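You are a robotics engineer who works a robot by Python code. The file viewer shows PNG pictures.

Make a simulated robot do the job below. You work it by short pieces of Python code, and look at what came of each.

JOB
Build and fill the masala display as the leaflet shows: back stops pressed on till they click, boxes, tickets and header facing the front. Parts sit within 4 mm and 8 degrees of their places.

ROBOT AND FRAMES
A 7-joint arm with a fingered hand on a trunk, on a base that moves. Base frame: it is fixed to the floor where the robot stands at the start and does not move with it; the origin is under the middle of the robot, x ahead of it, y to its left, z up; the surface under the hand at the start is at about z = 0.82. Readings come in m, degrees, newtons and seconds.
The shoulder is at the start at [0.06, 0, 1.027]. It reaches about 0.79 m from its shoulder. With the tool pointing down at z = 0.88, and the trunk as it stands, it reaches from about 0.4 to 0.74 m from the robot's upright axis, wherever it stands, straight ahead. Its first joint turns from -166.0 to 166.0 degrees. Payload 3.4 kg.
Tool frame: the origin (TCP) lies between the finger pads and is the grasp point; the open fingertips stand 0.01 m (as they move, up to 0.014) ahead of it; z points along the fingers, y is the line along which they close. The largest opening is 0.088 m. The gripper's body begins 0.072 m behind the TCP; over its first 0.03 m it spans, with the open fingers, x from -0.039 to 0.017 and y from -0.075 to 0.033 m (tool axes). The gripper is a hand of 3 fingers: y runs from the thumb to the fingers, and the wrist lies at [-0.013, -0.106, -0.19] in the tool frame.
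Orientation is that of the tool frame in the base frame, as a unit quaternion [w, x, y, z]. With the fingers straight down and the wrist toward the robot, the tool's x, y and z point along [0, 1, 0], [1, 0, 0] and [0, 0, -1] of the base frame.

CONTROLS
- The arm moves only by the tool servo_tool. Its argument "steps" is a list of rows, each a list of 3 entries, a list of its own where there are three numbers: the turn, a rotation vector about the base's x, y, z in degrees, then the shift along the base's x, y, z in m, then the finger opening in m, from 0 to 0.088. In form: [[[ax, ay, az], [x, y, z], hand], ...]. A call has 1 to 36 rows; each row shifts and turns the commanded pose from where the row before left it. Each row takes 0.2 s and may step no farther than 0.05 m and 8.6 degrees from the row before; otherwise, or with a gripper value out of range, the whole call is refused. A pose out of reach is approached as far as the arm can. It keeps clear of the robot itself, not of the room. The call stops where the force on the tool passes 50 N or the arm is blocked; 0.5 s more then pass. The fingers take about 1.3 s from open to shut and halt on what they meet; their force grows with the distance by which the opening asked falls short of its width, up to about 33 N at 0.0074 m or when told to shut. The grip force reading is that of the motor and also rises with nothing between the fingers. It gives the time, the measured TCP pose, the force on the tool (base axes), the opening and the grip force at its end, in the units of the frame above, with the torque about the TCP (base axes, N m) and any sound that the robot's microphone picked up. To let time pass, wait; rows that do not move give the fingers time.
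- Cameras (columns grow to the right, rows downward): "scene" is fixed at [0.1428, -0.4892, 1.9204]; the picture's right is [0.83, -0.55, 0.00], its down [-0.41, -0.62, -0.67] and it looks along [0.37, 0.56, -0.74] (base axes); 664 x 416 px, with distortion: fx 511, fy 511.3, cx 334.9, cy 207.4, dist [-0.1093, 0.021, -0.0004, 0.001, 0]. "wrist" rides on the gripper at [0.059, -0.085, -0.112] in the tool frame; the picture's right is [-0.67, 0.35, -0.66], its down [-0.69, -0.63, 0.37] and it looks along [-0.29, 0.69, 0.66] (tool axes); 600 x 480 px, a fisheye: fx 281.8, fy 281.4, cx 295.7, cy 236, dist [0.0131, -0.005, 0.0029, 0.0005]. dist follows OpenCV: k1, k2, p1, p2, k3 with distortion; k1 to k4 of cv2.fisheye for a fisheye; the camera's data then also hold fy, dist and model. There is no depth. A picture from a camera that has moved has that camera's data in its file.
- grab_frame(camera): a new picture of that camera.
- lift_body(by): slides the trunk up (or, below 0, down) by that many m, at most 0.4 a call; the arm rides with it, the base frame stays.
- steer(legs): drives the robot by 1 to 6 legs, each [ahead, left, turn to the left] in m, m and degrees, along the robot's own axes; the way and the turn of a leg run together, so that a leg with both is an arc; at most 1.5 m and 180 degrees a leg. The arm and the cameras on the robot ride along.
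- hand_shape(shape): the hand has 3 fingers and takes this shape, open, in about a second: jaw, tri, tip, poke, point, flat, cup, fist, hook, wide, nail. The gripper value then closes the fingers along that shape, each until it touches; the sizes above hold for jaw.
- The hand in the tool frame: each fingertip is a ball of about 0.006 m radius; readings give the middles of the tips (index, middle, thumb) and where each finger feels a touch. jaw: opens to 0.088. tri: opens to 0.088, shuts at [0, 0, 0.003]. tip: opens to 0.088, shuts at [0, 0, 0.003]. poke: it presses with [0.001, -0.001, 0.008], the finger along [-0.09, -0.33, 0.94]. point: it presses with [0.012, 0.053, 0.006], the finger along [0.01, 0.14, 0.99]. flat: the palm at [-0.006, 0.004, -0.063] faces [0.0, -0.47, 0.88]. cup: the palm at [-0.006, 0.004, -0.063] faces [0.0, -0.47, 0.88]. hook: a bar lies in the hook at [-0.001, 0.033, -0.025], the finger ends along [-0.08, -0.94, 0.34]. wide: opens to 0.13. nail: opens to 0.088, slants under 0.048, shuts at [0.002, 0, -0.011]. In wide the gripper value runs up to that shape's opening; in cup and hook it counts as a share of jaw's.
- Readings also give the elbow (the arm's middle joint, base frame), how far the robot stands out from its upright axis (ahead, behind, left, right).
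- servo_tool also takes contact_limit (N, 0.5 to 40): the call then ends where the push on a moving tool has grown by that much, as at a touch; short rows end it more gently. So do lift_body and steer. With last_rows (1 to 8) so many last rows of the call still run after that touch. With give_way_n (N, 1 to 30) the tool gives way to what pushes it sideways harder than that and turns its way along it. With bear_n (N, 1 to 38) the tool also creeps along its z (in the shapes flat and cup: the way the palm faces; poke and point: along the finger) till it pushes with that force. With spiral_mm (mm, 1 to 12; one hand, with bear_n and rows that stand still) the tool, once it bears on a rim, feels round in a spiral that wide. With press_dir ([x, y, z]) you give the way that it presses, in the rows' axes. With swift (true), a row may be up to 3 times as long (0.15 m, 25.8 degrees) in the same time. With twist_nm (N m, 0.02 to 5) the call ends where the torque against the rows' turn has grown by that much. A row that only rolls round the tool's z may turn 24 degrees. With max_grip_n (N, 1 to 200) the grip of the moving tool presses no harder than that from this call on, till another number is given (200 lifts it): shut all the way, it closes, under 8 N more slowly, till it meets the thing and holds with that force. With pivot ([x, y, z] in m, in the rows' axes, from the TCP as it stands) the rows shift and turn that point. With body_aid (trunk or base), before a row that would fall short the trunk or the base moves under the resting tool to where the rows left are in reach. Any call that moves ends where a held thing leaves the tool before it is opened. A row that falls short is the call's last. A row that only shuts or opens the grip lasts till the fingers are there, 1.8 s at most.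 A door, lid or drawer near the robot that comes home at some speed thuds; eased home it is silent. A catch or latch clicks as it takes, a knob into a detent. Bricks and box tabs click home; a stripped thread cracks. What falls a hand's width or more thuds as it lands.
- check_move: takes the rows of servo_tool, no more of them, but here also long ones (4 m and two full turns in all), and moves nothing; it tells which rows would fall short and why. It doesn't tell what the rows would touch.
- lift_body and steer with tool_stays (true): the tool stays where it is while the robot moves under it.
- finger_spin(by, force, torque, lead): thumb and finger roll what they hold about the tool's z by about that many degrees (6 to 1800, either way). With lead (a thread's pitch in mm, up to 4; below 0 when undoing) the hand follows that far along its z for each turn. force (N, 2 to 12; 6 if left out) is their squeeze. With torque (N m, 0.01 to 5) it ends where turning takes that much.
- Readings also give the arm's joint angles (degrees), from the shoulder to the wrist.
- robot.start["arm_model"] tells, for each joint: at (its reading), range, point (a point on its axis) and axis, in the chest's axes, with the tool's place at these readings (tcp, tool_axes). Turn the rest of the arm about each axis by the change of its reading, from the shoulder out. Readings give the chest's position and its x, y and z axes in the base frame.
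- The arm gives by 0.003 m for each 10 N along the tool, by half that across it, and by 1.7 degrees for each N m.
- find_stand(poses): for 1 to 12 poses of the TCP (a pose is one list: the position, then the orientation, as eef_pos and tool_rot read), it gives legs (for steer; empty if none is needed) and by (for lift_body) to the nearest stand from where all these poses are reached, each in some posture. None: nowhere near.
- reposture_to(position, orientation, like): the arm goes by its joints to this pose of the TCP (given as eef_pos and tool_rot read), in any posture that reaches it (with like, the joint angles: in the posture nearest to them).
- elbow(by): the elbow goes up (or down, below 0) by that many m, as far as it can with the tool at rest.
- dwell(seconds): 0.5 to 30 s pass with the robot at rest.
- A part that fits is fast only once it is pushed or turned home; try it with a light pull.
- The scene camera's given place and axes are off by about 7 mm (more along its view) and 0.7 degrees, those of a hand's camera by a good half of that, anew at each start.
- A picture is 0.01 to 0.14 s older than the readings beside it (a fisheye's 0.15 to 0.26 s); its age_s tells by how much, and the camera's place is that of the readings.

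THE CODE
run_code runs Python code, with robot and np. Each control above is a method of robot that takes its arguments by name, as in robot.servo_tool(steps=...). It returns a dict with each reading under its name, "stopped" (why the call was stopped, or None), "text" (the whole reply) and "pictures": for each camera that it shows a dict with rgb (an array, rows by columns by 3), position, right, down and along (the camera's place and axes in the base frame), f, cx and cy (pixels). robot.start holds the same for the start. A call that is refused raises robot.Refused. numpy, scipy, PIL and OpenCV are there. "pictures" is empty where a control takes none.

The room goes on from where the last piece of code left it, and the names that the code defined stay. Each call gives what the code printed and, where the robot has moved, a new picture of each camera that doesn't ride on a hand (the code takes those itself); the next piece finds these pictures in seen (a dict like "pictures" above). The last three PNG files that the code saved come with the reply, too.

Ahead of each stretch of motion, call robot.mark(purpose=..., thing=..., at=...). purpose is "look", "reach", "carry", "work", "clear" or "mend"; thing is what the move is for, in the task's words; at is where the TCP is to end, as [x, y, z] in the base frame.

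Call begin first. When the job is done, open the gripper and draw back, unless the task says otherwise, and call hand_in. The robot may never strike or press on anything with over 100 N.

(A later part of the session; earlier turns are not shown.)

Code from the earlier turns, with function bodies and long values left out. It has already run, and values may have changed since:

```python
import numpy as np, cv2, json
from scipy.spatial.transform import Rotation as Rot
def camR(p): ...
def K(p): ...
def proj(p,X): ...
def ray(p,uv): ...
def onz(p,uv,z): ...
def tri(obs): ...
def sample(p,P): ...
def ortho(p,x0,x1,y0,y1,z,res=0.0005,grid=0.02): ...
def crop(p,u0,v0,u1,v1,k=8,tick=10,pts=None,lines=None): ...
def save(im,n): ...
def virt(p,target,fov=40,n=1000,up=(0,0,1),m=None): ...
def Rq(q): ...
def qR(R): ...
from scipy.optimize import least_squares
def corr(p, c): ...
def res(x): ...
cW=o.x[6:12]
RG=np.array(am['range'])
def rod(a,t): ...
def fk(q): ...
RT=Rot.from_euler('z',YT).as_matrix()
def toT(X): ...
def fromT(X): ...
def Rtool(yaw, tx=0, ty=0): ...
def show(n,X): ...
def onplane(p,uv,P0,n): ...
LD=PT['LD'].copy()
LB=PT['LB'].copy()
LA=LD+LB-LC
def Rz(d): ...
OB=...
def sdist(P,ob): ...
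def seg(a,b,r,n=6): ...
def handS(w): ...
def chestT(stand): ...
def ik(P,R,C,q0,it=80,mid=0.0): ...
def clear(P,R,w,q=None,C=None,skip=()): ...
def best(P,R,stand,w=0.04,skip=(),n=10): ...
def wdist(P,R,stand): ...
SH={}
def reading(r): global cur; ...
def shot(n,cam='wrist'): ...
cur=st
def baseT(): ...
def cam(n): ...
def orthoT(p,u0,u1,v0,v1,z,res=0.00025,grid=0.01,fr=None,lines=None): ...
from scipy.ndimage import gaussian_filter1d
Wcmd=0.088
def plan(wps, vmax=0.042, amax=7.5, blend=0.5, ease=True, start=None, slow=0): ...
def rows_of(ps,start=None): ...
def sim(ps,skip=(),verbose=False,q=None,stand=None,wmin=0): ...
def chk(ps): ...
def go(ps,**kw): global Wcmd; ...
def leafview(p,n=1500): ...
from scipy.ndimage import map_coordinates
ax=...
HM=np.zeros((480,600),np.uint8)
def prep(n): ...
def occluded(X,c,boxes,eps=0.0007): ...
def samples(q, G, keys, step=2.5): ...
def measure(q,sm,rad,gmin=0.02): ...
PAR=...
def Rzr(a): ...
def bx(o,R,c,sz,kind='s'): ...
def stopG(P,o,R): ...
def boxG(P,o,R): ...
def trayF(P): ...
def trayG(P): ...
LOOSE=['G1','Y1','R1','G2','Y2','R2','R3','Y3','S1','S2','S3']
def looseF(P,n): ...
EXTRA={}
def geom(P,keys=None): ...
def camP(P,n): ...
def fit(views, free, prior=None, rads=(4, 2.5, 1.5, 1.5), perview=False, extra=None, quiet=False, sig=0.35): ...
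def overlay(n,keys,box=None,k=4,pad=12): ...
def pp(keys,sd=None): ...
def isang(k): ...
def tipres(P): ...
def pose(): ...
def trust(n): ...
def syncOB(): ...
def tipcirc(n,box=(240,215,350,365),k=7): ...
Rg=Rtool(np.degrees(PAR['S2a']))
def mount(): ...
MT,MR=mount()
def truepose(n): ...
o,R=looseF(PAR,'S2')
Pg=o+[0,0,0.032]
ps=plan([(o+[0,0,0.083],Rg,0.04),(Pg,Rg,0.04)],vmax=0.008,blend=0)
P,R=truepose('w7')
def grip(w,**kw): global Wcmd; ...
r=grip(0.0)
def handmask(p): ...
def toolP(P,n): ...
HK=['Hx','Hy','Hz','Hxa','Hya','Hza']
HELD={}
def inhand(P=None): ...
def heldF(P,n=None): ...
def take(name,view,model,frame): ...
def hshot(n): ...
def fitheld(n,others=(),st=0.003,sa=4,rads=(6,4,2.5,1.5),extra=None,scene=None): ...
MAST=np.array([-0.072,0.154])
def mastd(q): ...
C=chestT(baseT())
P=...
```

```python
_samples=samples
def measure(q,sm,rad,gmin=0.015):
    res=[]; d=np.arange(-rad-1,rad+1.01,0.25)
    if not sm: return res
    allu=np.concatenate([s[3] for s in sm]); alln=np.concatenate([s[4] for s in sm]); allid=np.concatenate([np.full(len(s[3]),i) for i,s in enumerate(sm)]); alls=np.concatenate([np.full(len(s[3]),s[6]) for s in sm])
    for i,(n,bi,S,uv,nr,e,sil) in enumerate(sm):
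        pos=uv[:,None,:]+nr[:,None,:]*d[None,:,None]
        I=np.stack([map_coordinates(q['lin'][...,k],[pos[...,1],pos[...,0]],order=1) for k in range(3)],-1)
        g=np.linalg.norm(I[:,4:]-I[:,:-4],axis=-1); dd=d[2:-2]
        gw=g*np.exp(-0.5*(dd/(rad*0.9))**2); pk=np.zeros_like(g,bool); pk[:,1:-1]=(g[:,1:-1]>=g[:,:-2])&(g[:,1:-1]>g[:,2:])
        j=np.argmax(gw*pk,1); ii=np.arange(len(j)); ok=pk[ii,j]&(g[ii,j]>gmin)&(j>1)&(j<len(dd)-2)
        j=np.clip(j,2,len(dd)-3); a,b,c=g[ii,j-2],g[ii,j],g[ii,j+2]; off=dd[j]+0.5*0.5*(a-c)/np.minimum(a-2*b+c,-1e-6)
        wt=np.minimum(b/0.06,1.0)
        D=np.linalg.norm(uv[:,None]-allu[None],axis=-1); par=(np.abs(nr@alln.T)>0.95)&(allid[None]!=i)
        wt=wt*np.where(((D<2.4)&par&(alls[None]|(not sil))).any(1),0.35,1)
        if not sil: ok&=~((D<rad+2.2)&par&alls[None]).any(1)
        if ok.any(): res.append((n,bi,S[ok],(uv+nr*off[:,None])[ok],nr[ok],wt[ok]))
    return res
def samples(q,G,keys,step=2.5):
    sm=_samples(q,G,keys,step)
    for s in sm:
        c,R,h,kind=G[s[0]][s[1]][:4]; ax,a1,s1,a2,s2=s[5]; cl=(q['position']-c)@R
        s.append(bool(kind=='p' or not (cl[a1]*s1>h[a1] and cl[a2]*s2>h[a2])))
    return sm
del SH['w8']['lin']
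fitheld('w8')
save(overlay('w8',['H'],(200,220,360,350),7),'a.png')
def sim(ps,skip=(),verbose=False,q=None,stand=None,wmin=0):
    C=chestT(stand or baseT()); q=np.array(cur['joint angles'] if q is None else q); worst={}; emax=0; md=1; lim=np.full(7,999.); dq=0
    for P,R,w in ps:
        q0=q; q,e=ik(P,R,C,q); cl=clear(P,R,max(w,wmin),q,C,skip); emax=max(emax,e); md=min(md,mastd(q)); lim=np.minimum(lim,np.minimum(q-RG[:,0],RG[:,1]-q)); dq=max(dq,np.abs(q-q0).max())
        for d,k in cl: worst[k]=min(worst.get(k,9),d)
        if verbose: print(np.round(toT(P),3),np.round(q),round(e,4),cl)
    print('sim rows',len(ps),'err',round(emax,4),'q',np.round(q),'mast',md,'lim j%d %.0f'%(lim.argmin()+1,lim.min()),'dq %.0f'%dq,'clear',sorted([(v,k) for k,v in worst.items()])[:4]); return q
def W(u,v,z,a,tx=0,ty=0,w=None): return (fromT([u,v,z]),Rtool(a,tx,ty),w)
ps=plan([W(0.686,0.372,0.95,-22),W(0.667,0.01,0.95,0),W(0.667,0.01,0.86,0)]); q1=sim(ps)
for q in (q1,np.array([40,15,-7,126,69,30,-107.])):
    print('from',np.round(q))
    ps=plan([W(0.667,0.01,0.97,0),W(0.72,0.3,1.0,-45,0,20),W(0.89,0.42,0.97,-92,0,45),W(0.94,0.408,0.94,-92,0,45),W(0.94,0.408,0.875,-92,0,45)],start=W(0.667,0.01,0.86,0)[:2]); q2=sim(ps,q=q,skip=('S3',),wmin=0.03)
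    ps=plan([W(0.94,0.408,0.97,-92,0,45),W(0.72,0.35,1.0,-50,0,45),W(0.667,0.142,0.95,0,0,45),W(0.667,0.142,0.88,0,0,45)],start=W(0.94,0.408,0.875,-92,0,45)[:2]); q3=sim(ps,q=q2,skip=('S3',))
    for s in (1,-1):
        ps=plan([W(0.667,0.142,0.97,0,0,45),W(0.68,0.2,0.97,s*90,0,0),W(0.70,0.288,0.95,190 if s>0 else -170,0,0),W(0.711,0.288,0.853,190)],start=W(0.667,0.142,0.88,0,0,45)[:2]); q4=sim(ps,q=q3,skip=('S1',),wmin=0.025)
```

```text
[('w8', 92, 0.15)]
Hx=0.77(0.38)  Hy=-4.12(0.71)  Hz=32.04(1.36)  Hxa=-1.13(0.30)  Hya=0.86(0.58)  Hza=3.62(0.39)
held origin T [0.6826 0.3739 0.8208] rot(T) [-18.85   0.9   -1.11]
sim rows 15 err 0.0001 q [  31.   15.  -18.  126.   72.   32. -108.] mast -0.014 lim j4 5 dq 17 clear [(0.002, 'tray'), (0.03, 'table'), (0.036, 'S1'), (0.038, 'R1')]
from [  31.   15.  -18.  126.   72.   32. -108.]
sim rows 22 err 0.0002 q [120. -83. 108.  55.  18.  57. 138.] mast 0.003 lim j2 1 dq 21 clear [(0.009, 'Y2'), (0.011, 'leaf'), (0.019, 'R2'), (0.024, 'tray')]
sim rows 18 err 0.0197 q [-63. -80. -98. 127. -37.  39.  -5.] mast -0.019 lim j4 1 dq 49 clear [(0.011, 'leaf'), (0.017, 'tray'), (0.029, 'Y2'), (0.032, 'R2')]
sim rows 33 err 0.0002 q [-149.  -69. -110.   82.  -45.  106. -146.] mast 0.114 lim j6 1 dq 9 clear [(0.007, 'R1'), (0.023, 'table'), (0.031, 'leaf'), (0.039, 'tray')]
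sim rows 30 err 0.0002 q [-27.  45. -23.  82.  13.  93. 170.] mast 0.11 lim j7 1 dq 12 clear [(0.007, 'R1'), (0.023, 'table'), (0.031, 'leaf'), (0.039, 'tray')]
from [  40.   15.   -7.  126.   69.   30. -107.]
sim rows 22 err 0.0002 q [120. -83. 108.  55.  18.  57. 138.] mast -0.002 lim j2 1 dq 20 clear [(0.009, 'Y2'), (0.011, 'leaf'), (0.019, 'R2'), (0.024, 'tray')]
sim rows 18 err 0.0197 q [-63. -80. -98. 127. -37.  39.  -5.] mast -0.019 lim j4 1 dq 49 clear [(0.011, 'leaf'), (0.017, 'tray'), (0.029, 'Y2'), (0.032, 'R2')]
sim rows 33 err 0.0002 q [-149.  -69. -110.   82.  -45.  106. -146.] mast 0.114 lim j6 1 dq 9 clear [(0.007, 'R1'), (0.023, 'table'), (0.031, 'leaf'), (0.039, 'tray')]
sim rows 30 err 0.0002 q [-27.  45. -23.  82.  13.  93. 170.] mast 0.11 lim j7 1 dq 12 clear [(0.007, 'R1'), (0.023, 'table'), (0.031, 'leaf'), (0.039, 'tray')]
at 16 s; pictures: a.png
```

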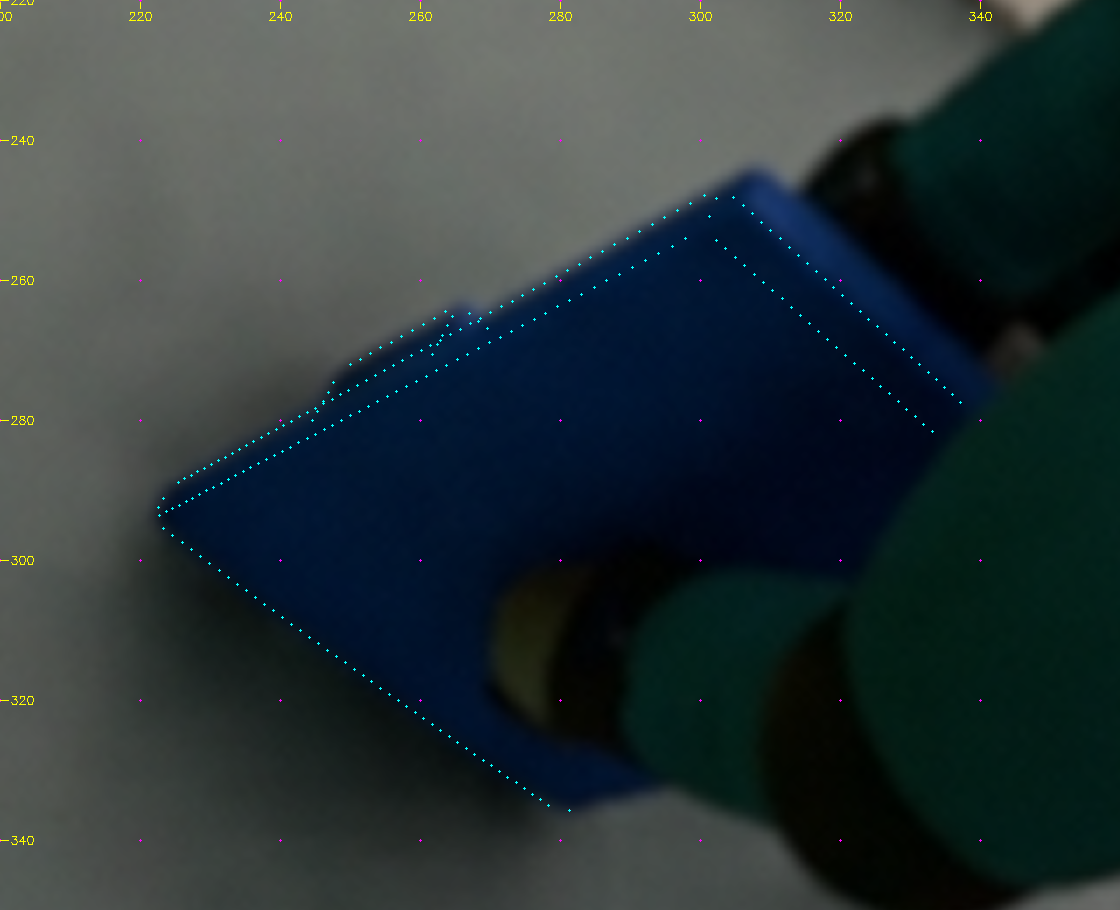

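```python
def heldpts(n,pts,st=0.004,sa=5,extra=None):
    HELD['view']=n; x0=np.array([PAR[k] for k in HK]); sg=np.array([st]*3+[np.radians(sa)]*3)
    def rs(x):
        P=dict(PAR); P.update(zip(HK,x)); o,R=heldF(P); q=camP(P,n)
        return np.r_[np.concatenate([(proj(q,o+R@np.array(a))-uv)/0.6 for a,uv in pts]),(x-x0)/sg,extra(P) if extra else []]
    o=least_squares(rs,x0,x_scale=0.001); PAR.update(zip(HK,o.x)); pp(HK); print(np.round(o.fun[:2*len(pts)]*0.6,1))
t,w_,h=PAR['stt']/2,PAR['sw']/2,PAR['sh']
PAR.update(zip(HK,[0.0013,-0.003,0.032,0,0,0]))
heldpts('w8',[((-t,w_,0),(222.5,294.3)),((-t,-w_,0),(281,335.5)),((t,w_,h),(308,243.5)),((-t,w_,h),(305.3,249))],st=0.002)
fitheld('w8',rads=(2,1.5,1.5),st=0.002)
save(overlay('w8',['H'],(200,220,360,350),7),'a.png')
b=baseT(); stA=(b[0],b[1],b[2],b[3]+0.085)
ps=plan([W(0.72,0.33,0.95,-20),W(0.745,0.2,0.95,-10),W(0.667,0.01,0.94,0),W(0.667,0.01,0.86,0)],start=W(0.686,0.372,0.936,-22)[:2]); q1=sim(ps,stand=stA,verbose=True)
for q in (q1,):
    print('from',np.round(q))
    ps=plan([W(0.667,0.01,0.95,0),W(0.78,0.3,0.98,-45,0,15),W(0.89,0.44,0.97,-92,0,45),W(0.94,0.408,0.94,-92,0,45),W(0.94,0.408,0.875,-92,0,45)],start=W(0.667,0.01,0.86,0)[:2]); q2=sim(ps,q=q,skip=('S3',),wmin=0.03,stand=stA)
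    ps=plan([W(0.94,0.408,0.97,-92,0,45),W(0.78,0.35,1.0,-50,0,45),W(0.667,0.142,0.95,0,0,45),W(0.667,0.142,0.88,0,0,45)],start=W(0.94,0.408,0.875,-92,0,45)[:2]); q3=sim(ps,q=q2,skip=('S3',),stand=stA)
    for s in (1,-1):
        ps=plan([W(0.667,0.142,0.97,0,0,45),W(0.68,0.2,0.97,s*90,0,0),W(0.70,0.288,0.95,190 if s>0 else -170,0,0),W(0.711,0.288,0.853,190)],start=W(0.667,0.142,0.88,0,0,45)[:2]); q4=sim(ps,q=q3,skip=('S1',),wmin=0.025,stand=stA)
```

```text
Hx=0.49  Hy=-3.92  Hz=31.37  Hxa=-0.60  Hya=2.94  Hza=4.23
[ 0.2 -0.1 -0.1  0.  -0.3 -0.2  0.3  0.2]
[('w8', 110, 0.22)]
Hx=1.28(0.33)  Hy=-5.20(0.63)  Hz=29.90(1.12)  Hxa=-0.22(0.26)  Hya=2.99(0.50)  Hza=4.14(0.42)
held origin T [0.6818 0.3748 0.8229] rot(T) [-18.32   2.99  -0.11]
[0.7   0.355 0.942] [ 78. -38. 102. 133.  27.  15.  32.] 0.0 [(0.048, 'R1'), (0.052, 'S1'), (0.112, 'table')]
[0.719 0.321 0.949] [ 87. -31. 104. 133.  23.  11.  24.] 0.0 [(0.05, 'S1'), (0.058, 'R1'), (0.108, 'leaf')]
[0.729 0.282 0.95 ] [ 99. -23. 109. 134.  19.   6.  15.] 0.0001 [(0.051, 'S1'), (0.068, 'R1'), (0.097, 'leaf')]
[0.737 0.242 0.95 ] [120. -15. 122. 134.  14.   3.   6.] 0.0002 [(0.057, 'S1'), (0.088, 'leaf'), (0.089, 'R1')]
[0.74  0.202 0.95 ] [152. -10. 146. 133.  50.   2. -43.] 0.0007 [(0.08, 'S1'), (0.082, 'leaf'), (0.094, 'tray')]
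[0.73  0.164 0.948] [161. -10. 146. 134.  88.   8. -89.] 0.0002 [(0.088, 'leaf'), (0.091, 'tray'), (0.108, 'S1')]
[0.714 0.126 0.946] [163. -11. 139. 135.  89.  16. -99.] 0.0001 [(0.088, 'tray'), (0.098, 'leaf'), (0.116, 'table')]
[0.699 0.088 0.944] [ 163.  -15.  130.  133.   88.   26. -104.] 0.0 [(0.086, 'tray'), (0.107, 'leaf'), (0.114, 'table')]
[0.683 0.05  0.942] [ 163.  -23.  120.  131.   89.   38. -109.] 0.0001 [(0.084, 'tray'), (0.112, 'table'), (0.117, 'leaf')]
[0.671 0.019 0.933] [ 163.  -38.  111.  128.   96.   55. -114.] 0.0 [(0.075, 'tray'), (0.103, 'table'), (0.121, 'leaf')]
[0.667 0.01  0.901] [ 163.  -56.  108.  126.  109.   69. -116.] 0.0001 [(0.043, 'tray'), (0.071, 'table'), (0.108, 'leaf')]
[0.667 0.01  0.872] [ 163.  -66.  109.  126.  118.   74. -117.] 0.0001 [(0.014, 'tray'), (0.042, 'table'), (0.094, 'leaf')]
[0.667 0.01  0.86 ] [ 163.  -70.  110.  125.  121.   76. -117.] 0.0001 [(0.002, 'tray'), (0.03, 'table'), (0.088, 'leaf')]
sim rows 13 err 0.0007 q [ 163.  -70.  110.  125.  121.   76. -117.] mast 0.042 lim j1 1 dq 48 clear [(0.002, 'tray'), (0.03, 'table'), (0.048, 'R1'), (0.05, 'S1')]
from [ 163.  -70.  110.  125.  121.   76. -117.]
sim rows 22 err 0.0002 q [129. -83. 135.  48. -14.  54. 159.] mast 0.066 lim j2 1 dq 20 clear [(0.009, 'Y2'), (0.012, 'leaf'), (0.019, 'R2'), (0.025, 'tray')]
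sim rows 18 err 0.005 q [ 163.  -82.  113.  123.  -56. -114.   91.] mast 0.052 lim j1 1 dq 18 clear [(0.006, 'leaf'), (0.017, 'tray'), (0.029, 'Y2'), (0.032, 'R2')]
sim rows 33 err 0.0002 q [ 130.  -80.  113.   80. -125. -100.  -33.] mast 0.114 lim j6 1 dq 6 clear [(0.007, 'R1'), (0.023, 'table'), (0.031, 'leaf'), (0.039, 'tray')]
sim rows 30 err 0.2062 q [144. -62. 142.  80.  28.  87. 162.] mast 0.086 lim j2 1 dq 131 clear [(0.007, 'R1'), (0.023, 'table'), (0.031, 'leaf'), (0.039, 'tray')]
at 16 s; pictures: a.png
```

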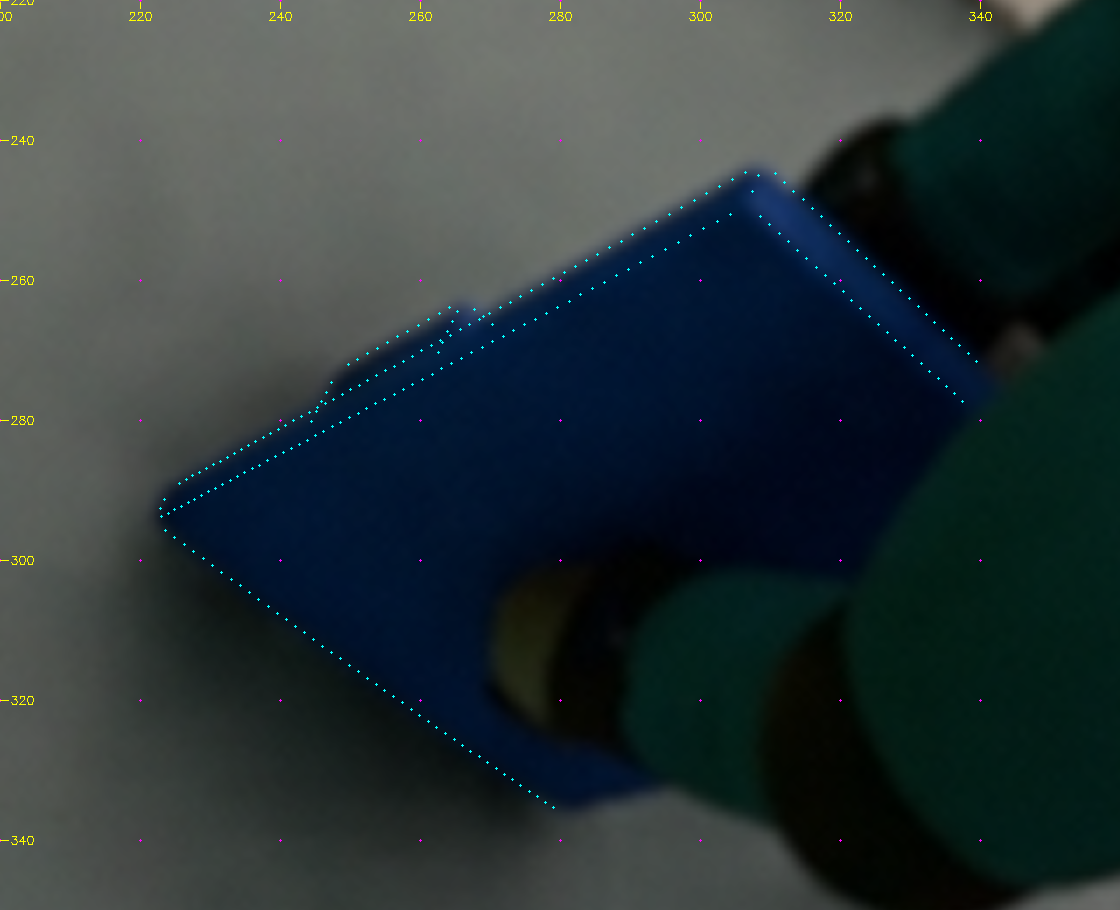

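```python
def toolfor(o,R):
    oh,Rh=inhand(); Rt=R@Rh.T; return o-Rt@oh,Rt
def stopgoal(lane,dz=0):
    o,R=trayF(PAR); return o+R@np.array([PAR['stu']-(PAR['stt']/2+PAR['fd']/2),lane*PAR['pitch'],PAR['Tf']+dz]),R
def heldpts3(n=4):
    G=HELD['model'](PAR,np.zeros(3),np.eye(3)); g=np.linspace(-1,1,n); S=np.array([(a,b,c) for a in g for b in g for c in g])
    X=np.concatenate([b[0]+(S*b[2])@b[1].T for b in G if b[3] in 'so']); o,R=inhand(); return o+X@R.T
_clear=clear
def clear(P,R,w,q=None,C=None,skip=()):
    out=_clear(P,R,w,q,C,skip)
    if 'H' in EXTRA:
        X=P+heldpts3()@R.T; out=out+[(round(float(sdist(X,ob).min()),3),'H-'+n) for n,ob in OB.items() if n not in skip]
    return sorted(out)[:4]
def simq(q0,q1,stand,w=0.004,n=14):
    C=chestT(stand)
    for t in np.linspace(0,1,n):
        q=q0+(q1-q0)*t; p,R,_,_=fk(q); P=C[0]+C[1]@p; R=C[1]@R
        print(np.round(toT(P),3),'tilt %.0f'%np.degrees(np.arccos(-R[2,2])),mastd(q),clear(P,R,w,q,C))
Pp,Rp=toolfor(*stopgoal(-1,0.055)); print(toT(Pp))
C=chestT(stA)
for q0 in ([40,20,-5,126,60,20,-90],[65,20,30,126,10,10,-50],[20,25,-25,126,70,30,-100]):
    q,e=ik(Pp,Rp,C,q0); print(np.round(q),e)
qg,e=ik(Pp,Rp,C,[55,20,15,126,30,15,-60]); print(qg)
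simq(np.array(cur['joint angles']),qg,stA)
```

```text
[0.6677 0.0087 0.914 ]
[  54.   20.    6.  129.   87.   25. -125.] 4.9886096050829396e-05
[102.  35.  59. 129.  17.   5. -69.] 7.938623007744902e-05
[  29.   21.  -20.  129.   92.   32. -125.] 3.276925731706215e-05
[  97.443    30.5841   52.8313  128.8807   52.4815    7.3053 -101.8375]
[0.689 0.37  0.937] tilt 0 0.031 [(0.032, 'H-R1'), (0.045, 'H-S1'), (0.048, 'R1'), (0.059, 'S1')]
[0.703 0.359 0.957] tilt 2 0.039 [(0.039, 'H-R1'), (0.048, 'H-S1'), (0.064, 'R1'), (0.067, 'S1')]
[0.717 0.342 0.976] tilt 3 0.05 [(0.056, 'H-S1'), (0.058, 'H-R1'), (0.078, 'R1'), (0.078, 'S1')]
[0.729 0.32  0.991] tilt 4 0.064 [(0.071, 'H-S1'), (0.079, 'H-R1'), (0.093, 'S1'), (0.095, 'R1')]
[0.739 0.293 1.004] tilt 5 0.079 [(0.084, 'H-S1'), (0.098, 'H-R1'), (0.103, 'H-leaf'), (0.106, 'S1')]
[0.746 0.262 1.013] tilt 5 0.097 [(0.095, 'H-S1'), (0.099, 'H-leaf'), (0.112, 'leaf'), (0.114, 'H-R1')]
[0.75  0.229 1.017] tilt 6 0.113 [(0.094, 'H-leaf'), (0.104, 'H-S1'), (0.109, 'leaf'), (0.125, 'S1')]
[0.75  0.193 1.017] tilt 6 0.114 [(0.091, 'H-leaf'), (0.107, 'leaf'), (0.113, 'H-S1'), (0.138, 'S1')]
[0.747 0.157 1.011] tilt 6 0.114 [(0.089, 'H-leaf'), (0.105, 'leaf'), (0.127, 'H-S1'), (0.134, 'H-tray')]
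[0.739 0.121 1.001] tilt 6 0.114 [(0.088, 'H-leaf'), (0.104, 'leaf'), (0.123, 'H-tray'), (0.144, 'tray')]
[0.727 0.088 0.986] tilt 6 0.114 [(0.088, 'H-leaf'), (0.105, 'leaf'), (0.107, 'H-tray'), (0.128, 'tray')]
[0.711 0.057 0.966] tilt 5 0.114 [(0.087, 'H-tray'), (0.091, 'H-leaf'), (0.107, 'leaf'), (0.108, 'tray')]
[0.691 0.03  0.942] tilt 4 0.114 [(0.063, 'H-tray'), (0.084, 'tray'), (0.091, 'H-table'), (0.094, 'H-leaf')]
[0.668 0.009 0.914] tilt 3 0.114 [(0.036, 'H-tray'), (0.056, 'tray'), (0.064, 'H-table'), (0.084, 'table')]
at 16 s; pictures: none, as the robot has not moved
```

```python
qg,e=ik(Pp,Rp,C,[40,20,-5,126,60,20,-90]); print(qg)
simq(np.array(cur['joint angles']),qg,stA,n=10)
H_=EXTRA.pop('H')
q1=sim(plan([W(0.667,0.01,0.86,0)],start=(Pp,Rp)),q=qg,stand=stA)
ps=plan([W(0.667,0.01,0.95,0),W(0.78,0.3,0.98,-45,0,15),W(0.89,0.44,0.97,-92,0,45),W(0.94,0.408,0.94,-92,0,45),W(0.94,0.408,0.875,-92,0,45)],start=W(0.667,0.01,0.86,0)[:2]); q2=sim(ps,q=q1,skip=('S3',),wmin=0.03,stand=stA,verbose=True)
ps=plan([W(0.94,0.408,0.97,-92,0,45),W(0.78,0.35,1.0,-50,0,45),W(0.667,0.142,0.95,0,0,45),W(0.667,0.142,0.88,0,0,45)],start=W(0.94,0.408,0.875,-92,0,45)[:2]); q3=sim(ps,q=q2,skip=('S3',),stand=stA)
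for s in (1,-1):
    ps=plan([W(0.667,0.142,0.97,0,0,45),W(0.68,0.2,0.97,s*90,0,0),W(0.70,0.288,0.95,190 if s>0 else -170,0,0),W(0.711,0.288,0.853,190)],start=W(0.667,0.142,0.88,0,0,45)[:2]); q4=sim(ps,q=q3,skip=('S1',),wmin=0.025,stand=stA)
EXTRA['H']=H_
```

```text
[  53.5532   19.539     5.9986  128.8985   87.0915   24.6923 -124.718 ]
[0.689 0.37  0.937] tilt 0 0.031 [(0.032, 'H-R1'), (0.045, 'H-S1'), (0.048, 'R1'), (0.059, 'S1')]
[0.71  0.359 0.981] tilt 4 0.031 [(0.06, 'H-R1'), (0.067, 'H-S1'), (0.084, 'R1'), (0.088, 'S1')]
[0.726 0.336 1.016] tilt 7 0.04 [(0.094, 'H-S1'), (0.095, 'H-R1'), (0.116, 'R1'), (0.118, 'S1')]
[0.739 0.301 1.04 ] tilt 10 0.058 [(0.118, 'H-S1'), (0.12, 'H-leaf'), (0.124, 'H-R1'), (0.135, 'leaf')]
[0.748 0.259 1.051] tilt 12 0.083 [(0.114, 'H-leaf'), (0.13, 'leaf'), (0.131, 'H-S1'), (0.145, 'H-R1')]
[0.75  0.21  1.047] tilt 13 0.112 [(0.105, 'H-leaf'), (0.122, 'leaf'), (0.138, 'H-S1'), (0.155, 'H-R1')]
[0.746 0.159 1.03 ] tilt 13 0.114 [(0.097, 'H-leaf'), (0.114, 'leaf'), (0.141, 'H-S1'), (0.15, 'H-tray')]
[0.732 0.106 0.999] tilt 11 0.114 [(0.09, 'H-leaf'), (0.108, 'leaf'), (0.119, 'H-tray'), (0.141, 'tray')]
[0.706 0.056 0.959] tilt 8 0.114 [(0.079, 'H-tray'), (0.09, 'H-leaf'), (0.101, 'tray'), (0.107, 'H-table')]
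[0.668 0.009 0.914] tilt 3 0.114 [(0.036, 'H-tray'), (0.056, 'tray'), (0.064, 'H-table'), (0.084, 'table')]
sim rows 2 err 0.0002 q [  54.   31.    7.  125.   93.   24. -137.] mast 0.114 lim j4 20 dq 6 clear [(0.002, 'tray'), (0.03, 'table'), (0.088, 'leaf')]
[0.667 0.01  0.883] [  53.   26.    6.  126.   86.   24. -128.] 0.0001 [(0.025, 'tray'), (0.053, 'table'), (0.089, 'leaf')]
[0.667 0.011 0.923] [  51.   18.    4.  127.   73.   26. -113.] 0.0001 [(0.065, 'tray'), (0.093, 'table'), (0.108, 'leaf')]
[0.673 0.026 0.949] [  48.   12.    4.  129.   69.   26. -102.] 0.0001 [(0.091, 'tray'), (0.117, 'leaf'), (0.119, 'table')]
[0.687 0.062 0.955] [ 44.   8.   7. 133.  74.  19. -96.] 0.0001 [(0.097, 'tray'), (0.111, 'leaf'), (0.125, 'table')]
[0.702 0.1   0.959] [ 40.   6.  11. 136.  81.  12. -90.] 0.0001 [(0.101, 'tray'), (0.103, 'leaf'), (0.129, 'table')]
[0.717 0.138 0.963] [ 35.   4.  16. 137.  88.   4. -85.] 0.0002 [(0.095, 'leaf'), (0.105, 'tray'), (0.133, 'S1')]
[0.732 0.176 0.967] [ 30.   4.  20. 137.  92.  -4. -75.] 0.0002 [(0.086, 'leaf'), (0.102, 'S1'), (0.109, 'tray')]
[0.747 0.214 0.971] [ 25.   6.  25. 135.  98. -13. -69.] 0.0001 [(0.079, 'leaf'), (0.082, 'S1'), (0.108, 'R1')]
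[0.761 0.252 0.975] [ 20.   9.  28. 130. 103. -23. -63.] 0.0001 [(0.071, 'leaf'), (0.08, 'S1'), (0.104, 'R1')]
[0.776 0.288 0.978] [ 15.  13.  31. 125. 105. -32. -55.] 0.0001 [(0.063, 'leaf'), (0.092, 'S1'), (0.114, 'R1')]
[0.791 0.313 0.979] [ 10.  18.  32. 121. 103. -39. -45.] 0.0001 [(0.053, 'leaf'), (0.105, 'S1'), (0.127, 'R1')]
[0.805 0.332 0.978] [  5.  23.  32. 116. 100. -46. -34.] 0.0001 [(0.043, 'leaf'), (0.119, 'S1'), (0.127, 'Y2')]
[0.82  0.351 0.976] [  0.  28.  31. 111.  98. -52. -25.] 0.0001 [(0.032, 'leaf'), (0.105, 'Y2'), (0.119, 'G2')]
[0.835 0.37  0.975] [ -5.  33.  30. 105.  97. -59. -18.] 0.0001 [(0.022, 'leaf'), (0.085, 'Y2'), (0.109, 'G2')]
[0.849 0.388 0.974] [ -9.  39.  30.  97.  97. -65. -12.] 0.0001 [(0.015, 'leaf'), (0.069, 'Y2'), (0.103, 'R2')]
[0.864 0.407 0.972] [-14.  45.  29.  88.  97. -71.  -7.] 0.0001 [(0.024, 'leaf'), (0.059, 'Y2'), (0.083, 'R2')]
[0.879 0.425 0.971] [-19.  52.  27.  77.  98. -76.  -3.] 0.0002 [(0.034, 'leaf'), (0.057, 'Y2'), (0.067, 'R2')]
[0.898 0.431 0.964] [-21.  59.  26.  66.  98. -79.  -3.] 0.0 [(0.036, 'leaf'), (0.052, 'Y2'), (0.053, 'R2')]
[0.925 0.417 0.946] [-21.  65.  25.  59.  97. -77.  -5.] 0.0 [(0.023, 'leaf'), (0.041, 'R2'), (0.053, 'Y2')]
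[0.939 0.409 0.915] [-21.  71.  23.  53.  96. -75.  -5.] 0.0 [(0.012, 'leaf'), (0.03, 'R2'), (0.038, 'Y2')]
[0.94  0.408 0.887] [-22.  75.  23.  50.  95. -73.  -4.] 0.0001 [(0.015, 'leaf'), (0.02, 'Y2'), (0.022, 'R2')]
[0.94  0.408 0.875] [-22.  77.  22.  48.  94. -73.  -4.] 0.0001 [(0.009, 'Y2'), (0.018, 'leaf'), (0.019, 'R2')]
sim rows 22 err 0.0002 q [-22.  77.  22.  48.  94. -73.  -4.] mast 0.114 lim j4 10 dq 15 clear [(0.009, 'Y2'), (0.012, 'leaf'), (0.019, 'R2'), (0.025, 'tray')]
sim rows 18 err 0.005 q [  53.   40.    6.  123. -105.  -55.   81.] mast 0.114 lim j4 1 dq 37 clear [(0.006, 'leaf'), (0.017, 'tray'), (0.029, 'Y2'), (0.032, 'R2')]
sim rows 33 err 0.0001 q [ -29.   58.  -27.   80. -160.  -85.  -13.] mast 0.114 lim j5 1 dq 8 clear [(0.007, 'R1'), (0.023, 'table'), (0.031, 'leaf'), (0.039, 'tray')]
sim rows 30 err 0.0543 q [140. -65. 135.  80.  35.  90. 158.] mast 0.08 lim j4 1 dq 80 clear [(0.007, 'R1'), (0.023, 'table'), (0.031, 'leaf'), (0.039, 'tray')]
at 16 s; pictures: none, as the robot has not moved
```

```python
robot.mark(purpose='carry',thing='back stop',at=list(Pp))
reading(robot.lift_body(by=0.085)); print(baseT())
if cur['stopped'] is None and 'touch' in cur['text']:
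    reading(robot.reposture_to(position=[float(x) for x in Pp],orientation=[float(x) for x in qR(Rp)],like=[float(x) for x in qg]))
    print(baseT(),cur['fingertips'])
    hshot('w9'); shot('s9','scene')
    fitheld('w9',['tray','R1','S1'],rads=(3,2,1.5),st=0.001,sa=2); pp(['w9_%d'%i for i in range(6)])
    save(overlay('w9',['H','tray'],(100,150,420,450),4),'a.png')
```

```text
t 18.2 stop None T [0.6865 0.3718 0.9366] F [0.0, -0.3, 0.2] M [-0.03, 0.01, 0.04] w 0.0 g 32.4 q [74.6, -40.9, 102.2, 133.0, 28.0, 17.8, 35.4]
    touch: [[0.0052, -0.0015, 0.0026], [-0.0091, 0.0002, 0.0024], [0.0, -0.0043, 0.0011]]
(np.float64(0.2849377047461566), np.float64(0.23575562435282876), -0.05000000000000071, 1.1112)
t 22.4 stop None T [0.6675 0.0086 0.9138] F [0.2, 0.6, -0.5] M [0.02, 0.03, -0.01] w 0.0 g 32.4 q [52.7, 19.9, 5.5, 128.3, 87.0, 24.5, -124.2]
    touch: [[0.0047, -0.0016, 0.0029], [-0.0098, -0.0006, 0.0027], [-0.0001, -0.0048, 0.0021]]
(np.float64(0.2849377047461566), np.float64(0.23575562435282876), -0.05000000000000071, 1.1111) [[0.0044, 0.0017, 0.0032], [-0.0092, 0.0023, 0.0033], [-0.0004, -0.0077, 0.002]]
[('w9', 765, 0.25)]
Hx=1.34(0.26)  Hy=-6.52(0.36)  Hz=30.24(0.72)  Hxa=-1.60(0.21)  Hya=4.70(0.40)  Hza=2.68(0.36)
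held origin T [0.6639 0.0108 0.8841] rot(T) [-1.44  1.61 -1.36]
w9_0=0.06  w9_1=-0.11  w9_2=0.13  w9_3=1.20  w9_4=-0.77  w9_5=0.09
at 22 s; pictures: scene, a.png
```

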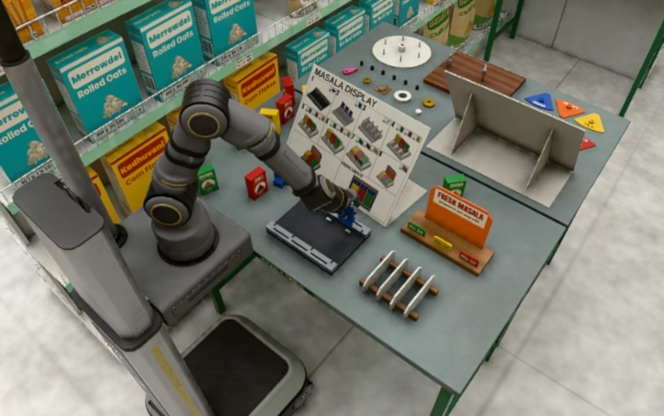

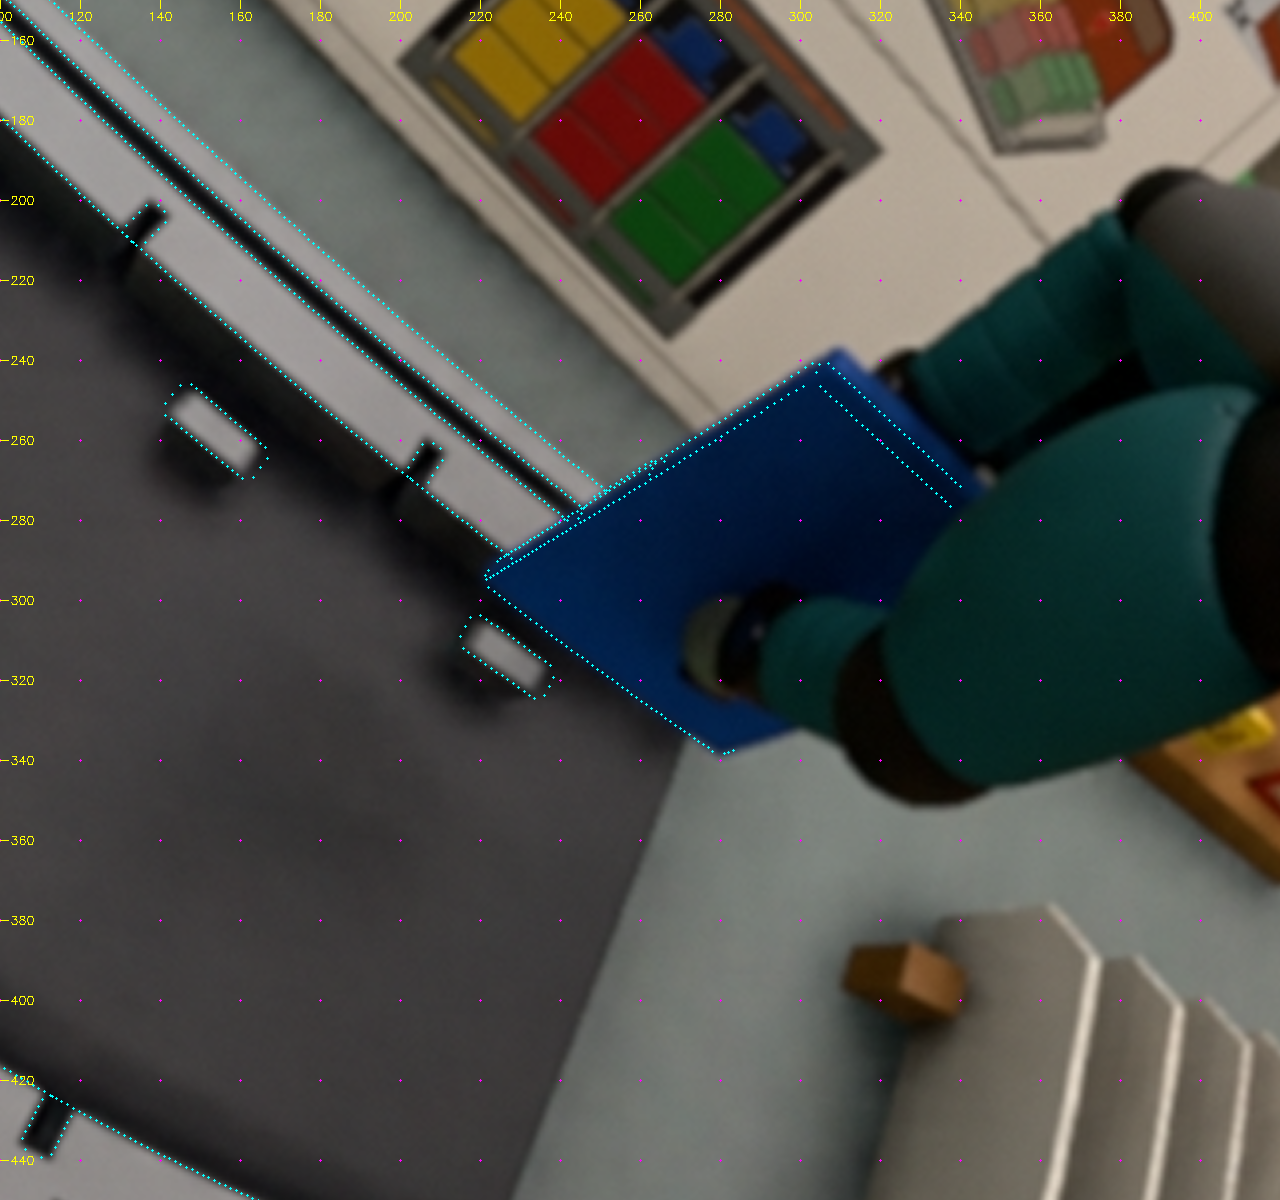

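```python
heldpts('w9',[((-t,w_,0),(221.3,295.5)),((-t,-w_,0),(280,339)),((t,w_,h),(310.3,236.3)),((-t,w_,h),(307.5,242))],st=0.002)
fitheld('w9',rads=(2,1.5,1.5),st=0.0015)
PAR['stw'],PAR['std']=0.016,0.0065
H_=EXTRA.pop('H'); SH['w9']['mask'][230:345,215:350]=1; m9=SH['w9']['mask']; m9[296:330,205:242]=0
fr=['Tu','Tv','Ta','Td','Tw','Th','Trail','pitch','tku','hdu','stu','sth','stw','std']
sd=fit({n:['tray']+(['R1'] if n!='w9' else []) for n in ('w0','w1','w3','w4','w6','w9','s4')},fr,{k:(PAR[k],0.1 if isang(k) else 0.005) for k in fr},perview=True,rads=(2,1.5)); pp(fr,sd); pp(['w9_%d'%i for i in range(6)])
del SH['w9']['lin']; EXTRA['H']=H_
save(overlay('w9',['H','tray'],(120,220,360,360),6),'a.png')
q=camP(PAR,'w9'); a=np.linspace(.6,.9,1200); b=np.linspace(.7,.98,int(1200*0.28/0.3*np.linalg.norm(LD-LA)/np.linalg.norm(LB-LA)))
save(crop(sample(q,LA+a[None,:,None]*(LB-LA)+b[:,None,None]*(LD-LA)),0,0,1200,800,1,50),'b.png')
save(cv2.resize(q['rgb'],None,fx=2,fy=2,interpolation=cv2.INTER_CUBIC),'c.png')
fitheld('w9',rads=(1.5,),st=0.0015)
```

```text
Hx=1.14  Hy=-6.65  Hz=29.62  Hxa=-0.96  Hya=6.76  Hza=2.51
[ 0.  -0.1  0.   0.  -0.5  0.2  0.5 -0.1]
[('w9', 115, 0.15)]
Hx=1.80(0.28)  Hy=-7.28(0.39)  Hz=28.80(0.77)  Hxa=-0.66(0.21)  Hya=6.89(0.44)  Hza=3.26(0.35)
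held origin T [0.6631 0.0113 0.8855] rot(T) [-0.82  3.78 -0.37]
[('w0', 287, 0.18), ('w1', 228, 0.2), ('w3', 394, 0.15), ('w4', 264, 0.21), ('w6', 297, 0.16), ('w9', 590, 0.13), ('s4', 240, 0.2)]
Tu=630.16(0.17)  Tv=76.50(0.28)  Ta=0.06(0.05)  Td=169.90(0.20)  Tw=229.81(0.40)  Th=27.28(0.25)  Trail=25.30(0.07)  pitch=65.73(0.12)  tku=75.85(0.10)  hdu=76.00(0.10)  stu=45.46(0.24)  sth=21.28(0.50)  stw=15.62(0.37)  std=6.65(0.18)
w9_0=0.02  w9_1=-0.08  w9_2=0.07  w9_3=0.91  w9_4=-0.43  w9_5=0.11
[('w9', 115, 0.16)]
Hx=1.94(0.27)  Hy=-7.49(0.39)  Hz=28.39(0.77)  Hxa=-0.72(0.21)  Hya=6.67(0.43)  Hza=3.29(0.35)
held origin T [0.6627 0.0118 0.8859] rot(T) [-0.86  3.6  -0.46]
at 22 s; pictures: a.png, b.png, c.png
```

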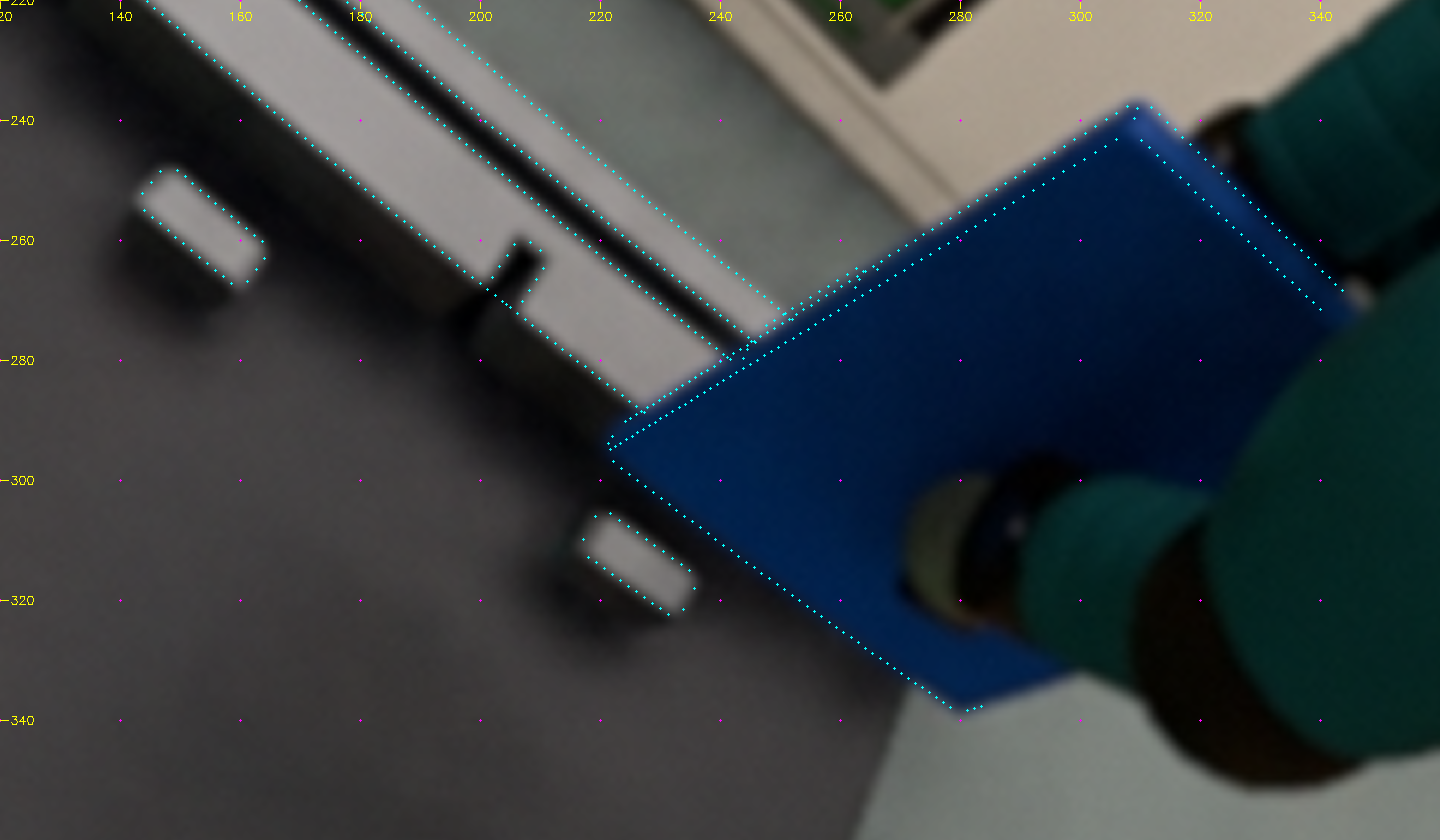

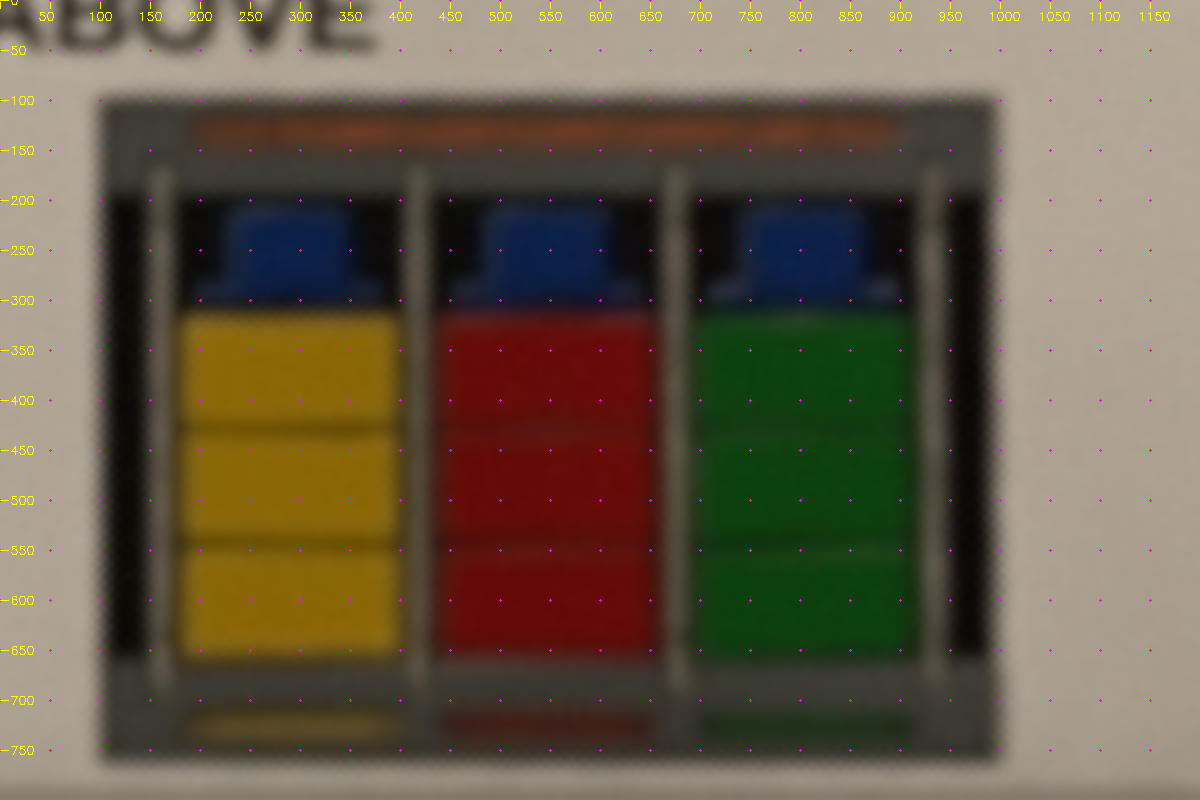

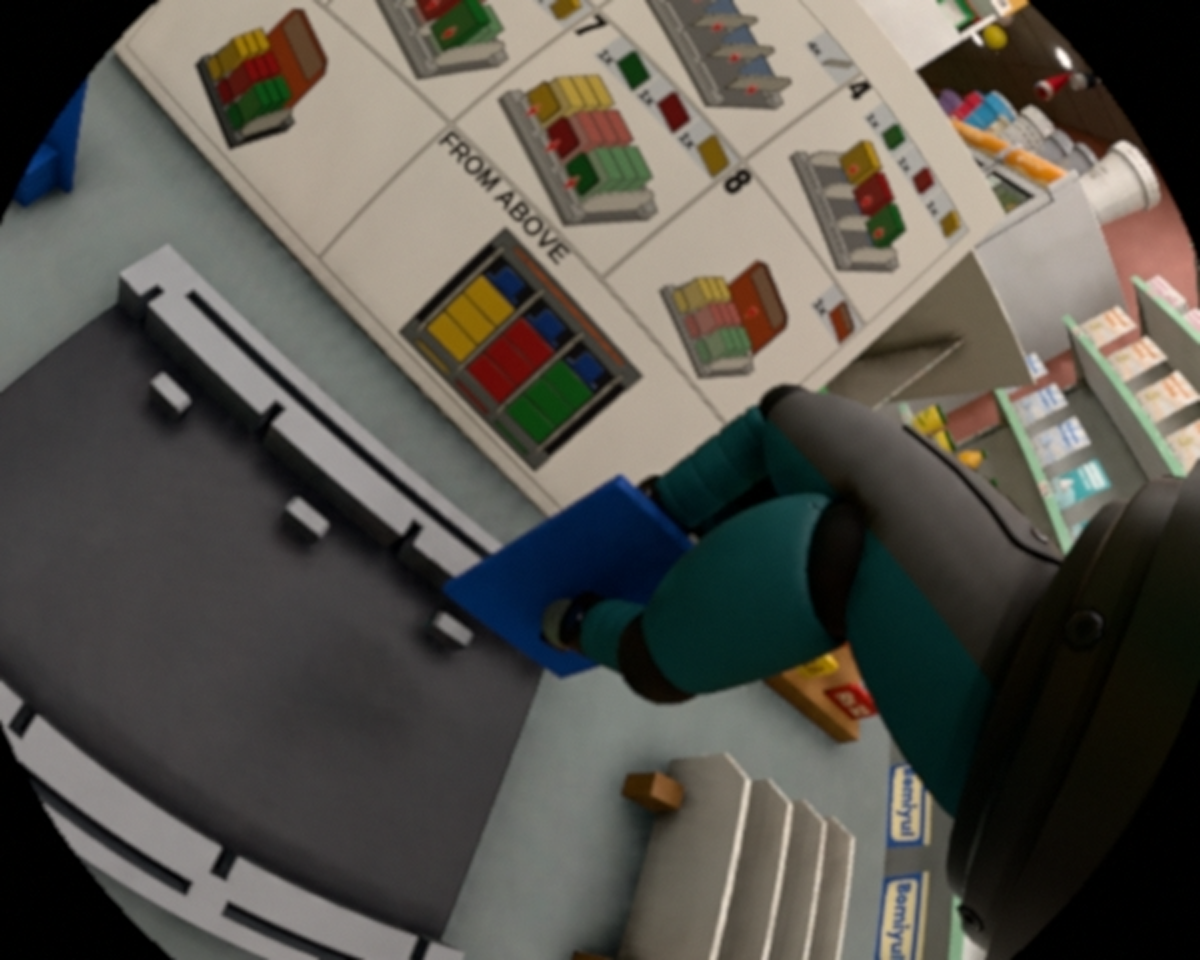

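```python
import matplotlib; matplotlib.use('Agg'); import matplotlib.pyplot as plt
im=sample(q,LA+a[None,:,None]*(LB-LA)+b[:,None,None]*(LD-LA)).astype(float)
fig,ax=plt.subplots(4,1,figsize=(15,13))
for A,(c0,c1) in zip(ax,[(250,330),(510,590),(200,222),(115,135)]):
    pr=im[:800,c0:c1].mean(1)
    for k,c in enumerate('rgb'): A.plot(pr[:,k],c)
    A.set_xticks(range(80,800,20)); A.set_xlim(80,790); A.grid(); A.tick_params(labelsize=8)
plt.tight_layout(); plt.savefig('a.png',dpi=95)
for c0,c1 in [(250,330),(510,590),(770,850),(115,135)]:
    pr=im[:800,c0:c1].mean(1); g=np.linalg.norm(np.gradient(gaussian_filter1d(pr,2,axis=0),axis=0),axis=1)
    print(c0,[(i,round(g[i],1)) for i in range(60,790) if g[i]==g[i-5:i+6].max() and g[i]>0.7])
```

```text
Traceback (most recent call last):
  File "code31", line 2, in <module>
    import matplotlib; matplotlib.use('Agg'); import matplotlib.pyplot as plt
    ^^^^^^^^^^^^^^^^^
ModuleNotFoundError: No module named 'matplotlib'
at 22 s; pictures: none, as the robot has not moved
```

```python
im=sample(q,LA+a[None,:,None]*(LB-LA)+b[:,None,None]*(LD-LA)).astype(float)
out=np.full((1000,1500,3),255,np.uint8)
for j,(c0,c1) in enumerate([(250,330),(510,590),(770,850),(200,222),(115,135)]):
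    pr=im[:800,c0:c1].mean(1); g=np.linalg.norm(np.gradient(gaussian_filter1d(pr,2,axis=0),axis=0),axis=1)
    print(c0,[(i,round(float(g[i]),1)) for i in range(60,790) if g[i]==g[i-5:i+6].max() and g[i]>0.7])
    for k,c in enumerate([(255,0,0),(0,160,0),(0,0,255)]):
        cv2.polylines(out,[np.int32(np.c_[(np.arange(800)-60)*2,200*j+195-pr[:,k]])],False,c,1)
for r_ in range(80,800,20): cv2.line(out,((r_-60)*2,0),((r_-60)*2,1000),(220,220,220),1); cv2.putText(out,str(r_),((r_-60)*2-12,12),0,0.38,(0,0,0),1)
save(out,'a.png')
pr=im[340:410].mean(0); g=np.linalg.norm(np.gradient(gaussian_filter1d(pr,2,axis=0),axis=0),axis=1); print([(i,round(float(g[i]),1)) for i in range(60,1100) if g[i]==g[i-5:i+6].max() and g[i]>0.7])
```

```text
250 [(97, 8.5), (120, 1.7), (146, 1.6), (190, 2.8), (208, 1.9), (314, 6.1), (419, 2.4), (438, 2.4), (533, 2.2), (552, 2.2), (654, 4.1), (716, 2.5), (738, 2.2), (763, 7.7), (788, 2.8)]
510 [(97, 8.5), (120, 2.1), (146, 1.8), (189, 2.9), (209, 2.0), (312, 3.2), (418, 0.9), (444, 1.0), (544, 0.8), (562, 0.9), (655, 2.6), (711, 1.5), (735, 1.2), (763, 7.6), (788, 2.7)]
770 [(96, 8.3), (120, 1.9), (146, 1.8), (190, 2.7), (209, 1.9), (311, 2.1), (328, 1.6), (548, 1.1), (562, 0.8), (663, 2.4), (714, 1.7), (737, 1.3), (763, 7.7), (789, 2.8)]
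200 [(97, 8.5), (121, 1.1), (145, 1.1), (196, 3.8), (281, 2.3), (314, 6.1), (418, 2.1), (438, 2.2), (533, 2.6), (551, 3.0), (655, 4.0), (703, 1.4), (717, 1.7), (739, 1.5), (763, 7.5), (788, 2.8)]
115 [(97, 8.7), (195, 3.6), (656, 3.4), (762, 7.6), (788, 2.9)]
[(101, 10.3), (147, 6.6), (169, 3.9), (184, 4.0), (395, 3.9), (409, 2.8), (428, 3.8), (663, 4.3), (685, 4.1), (920, 4.9), (946, 5.8), (992, 9.8)]
at 22 s; pictures: a.png
```

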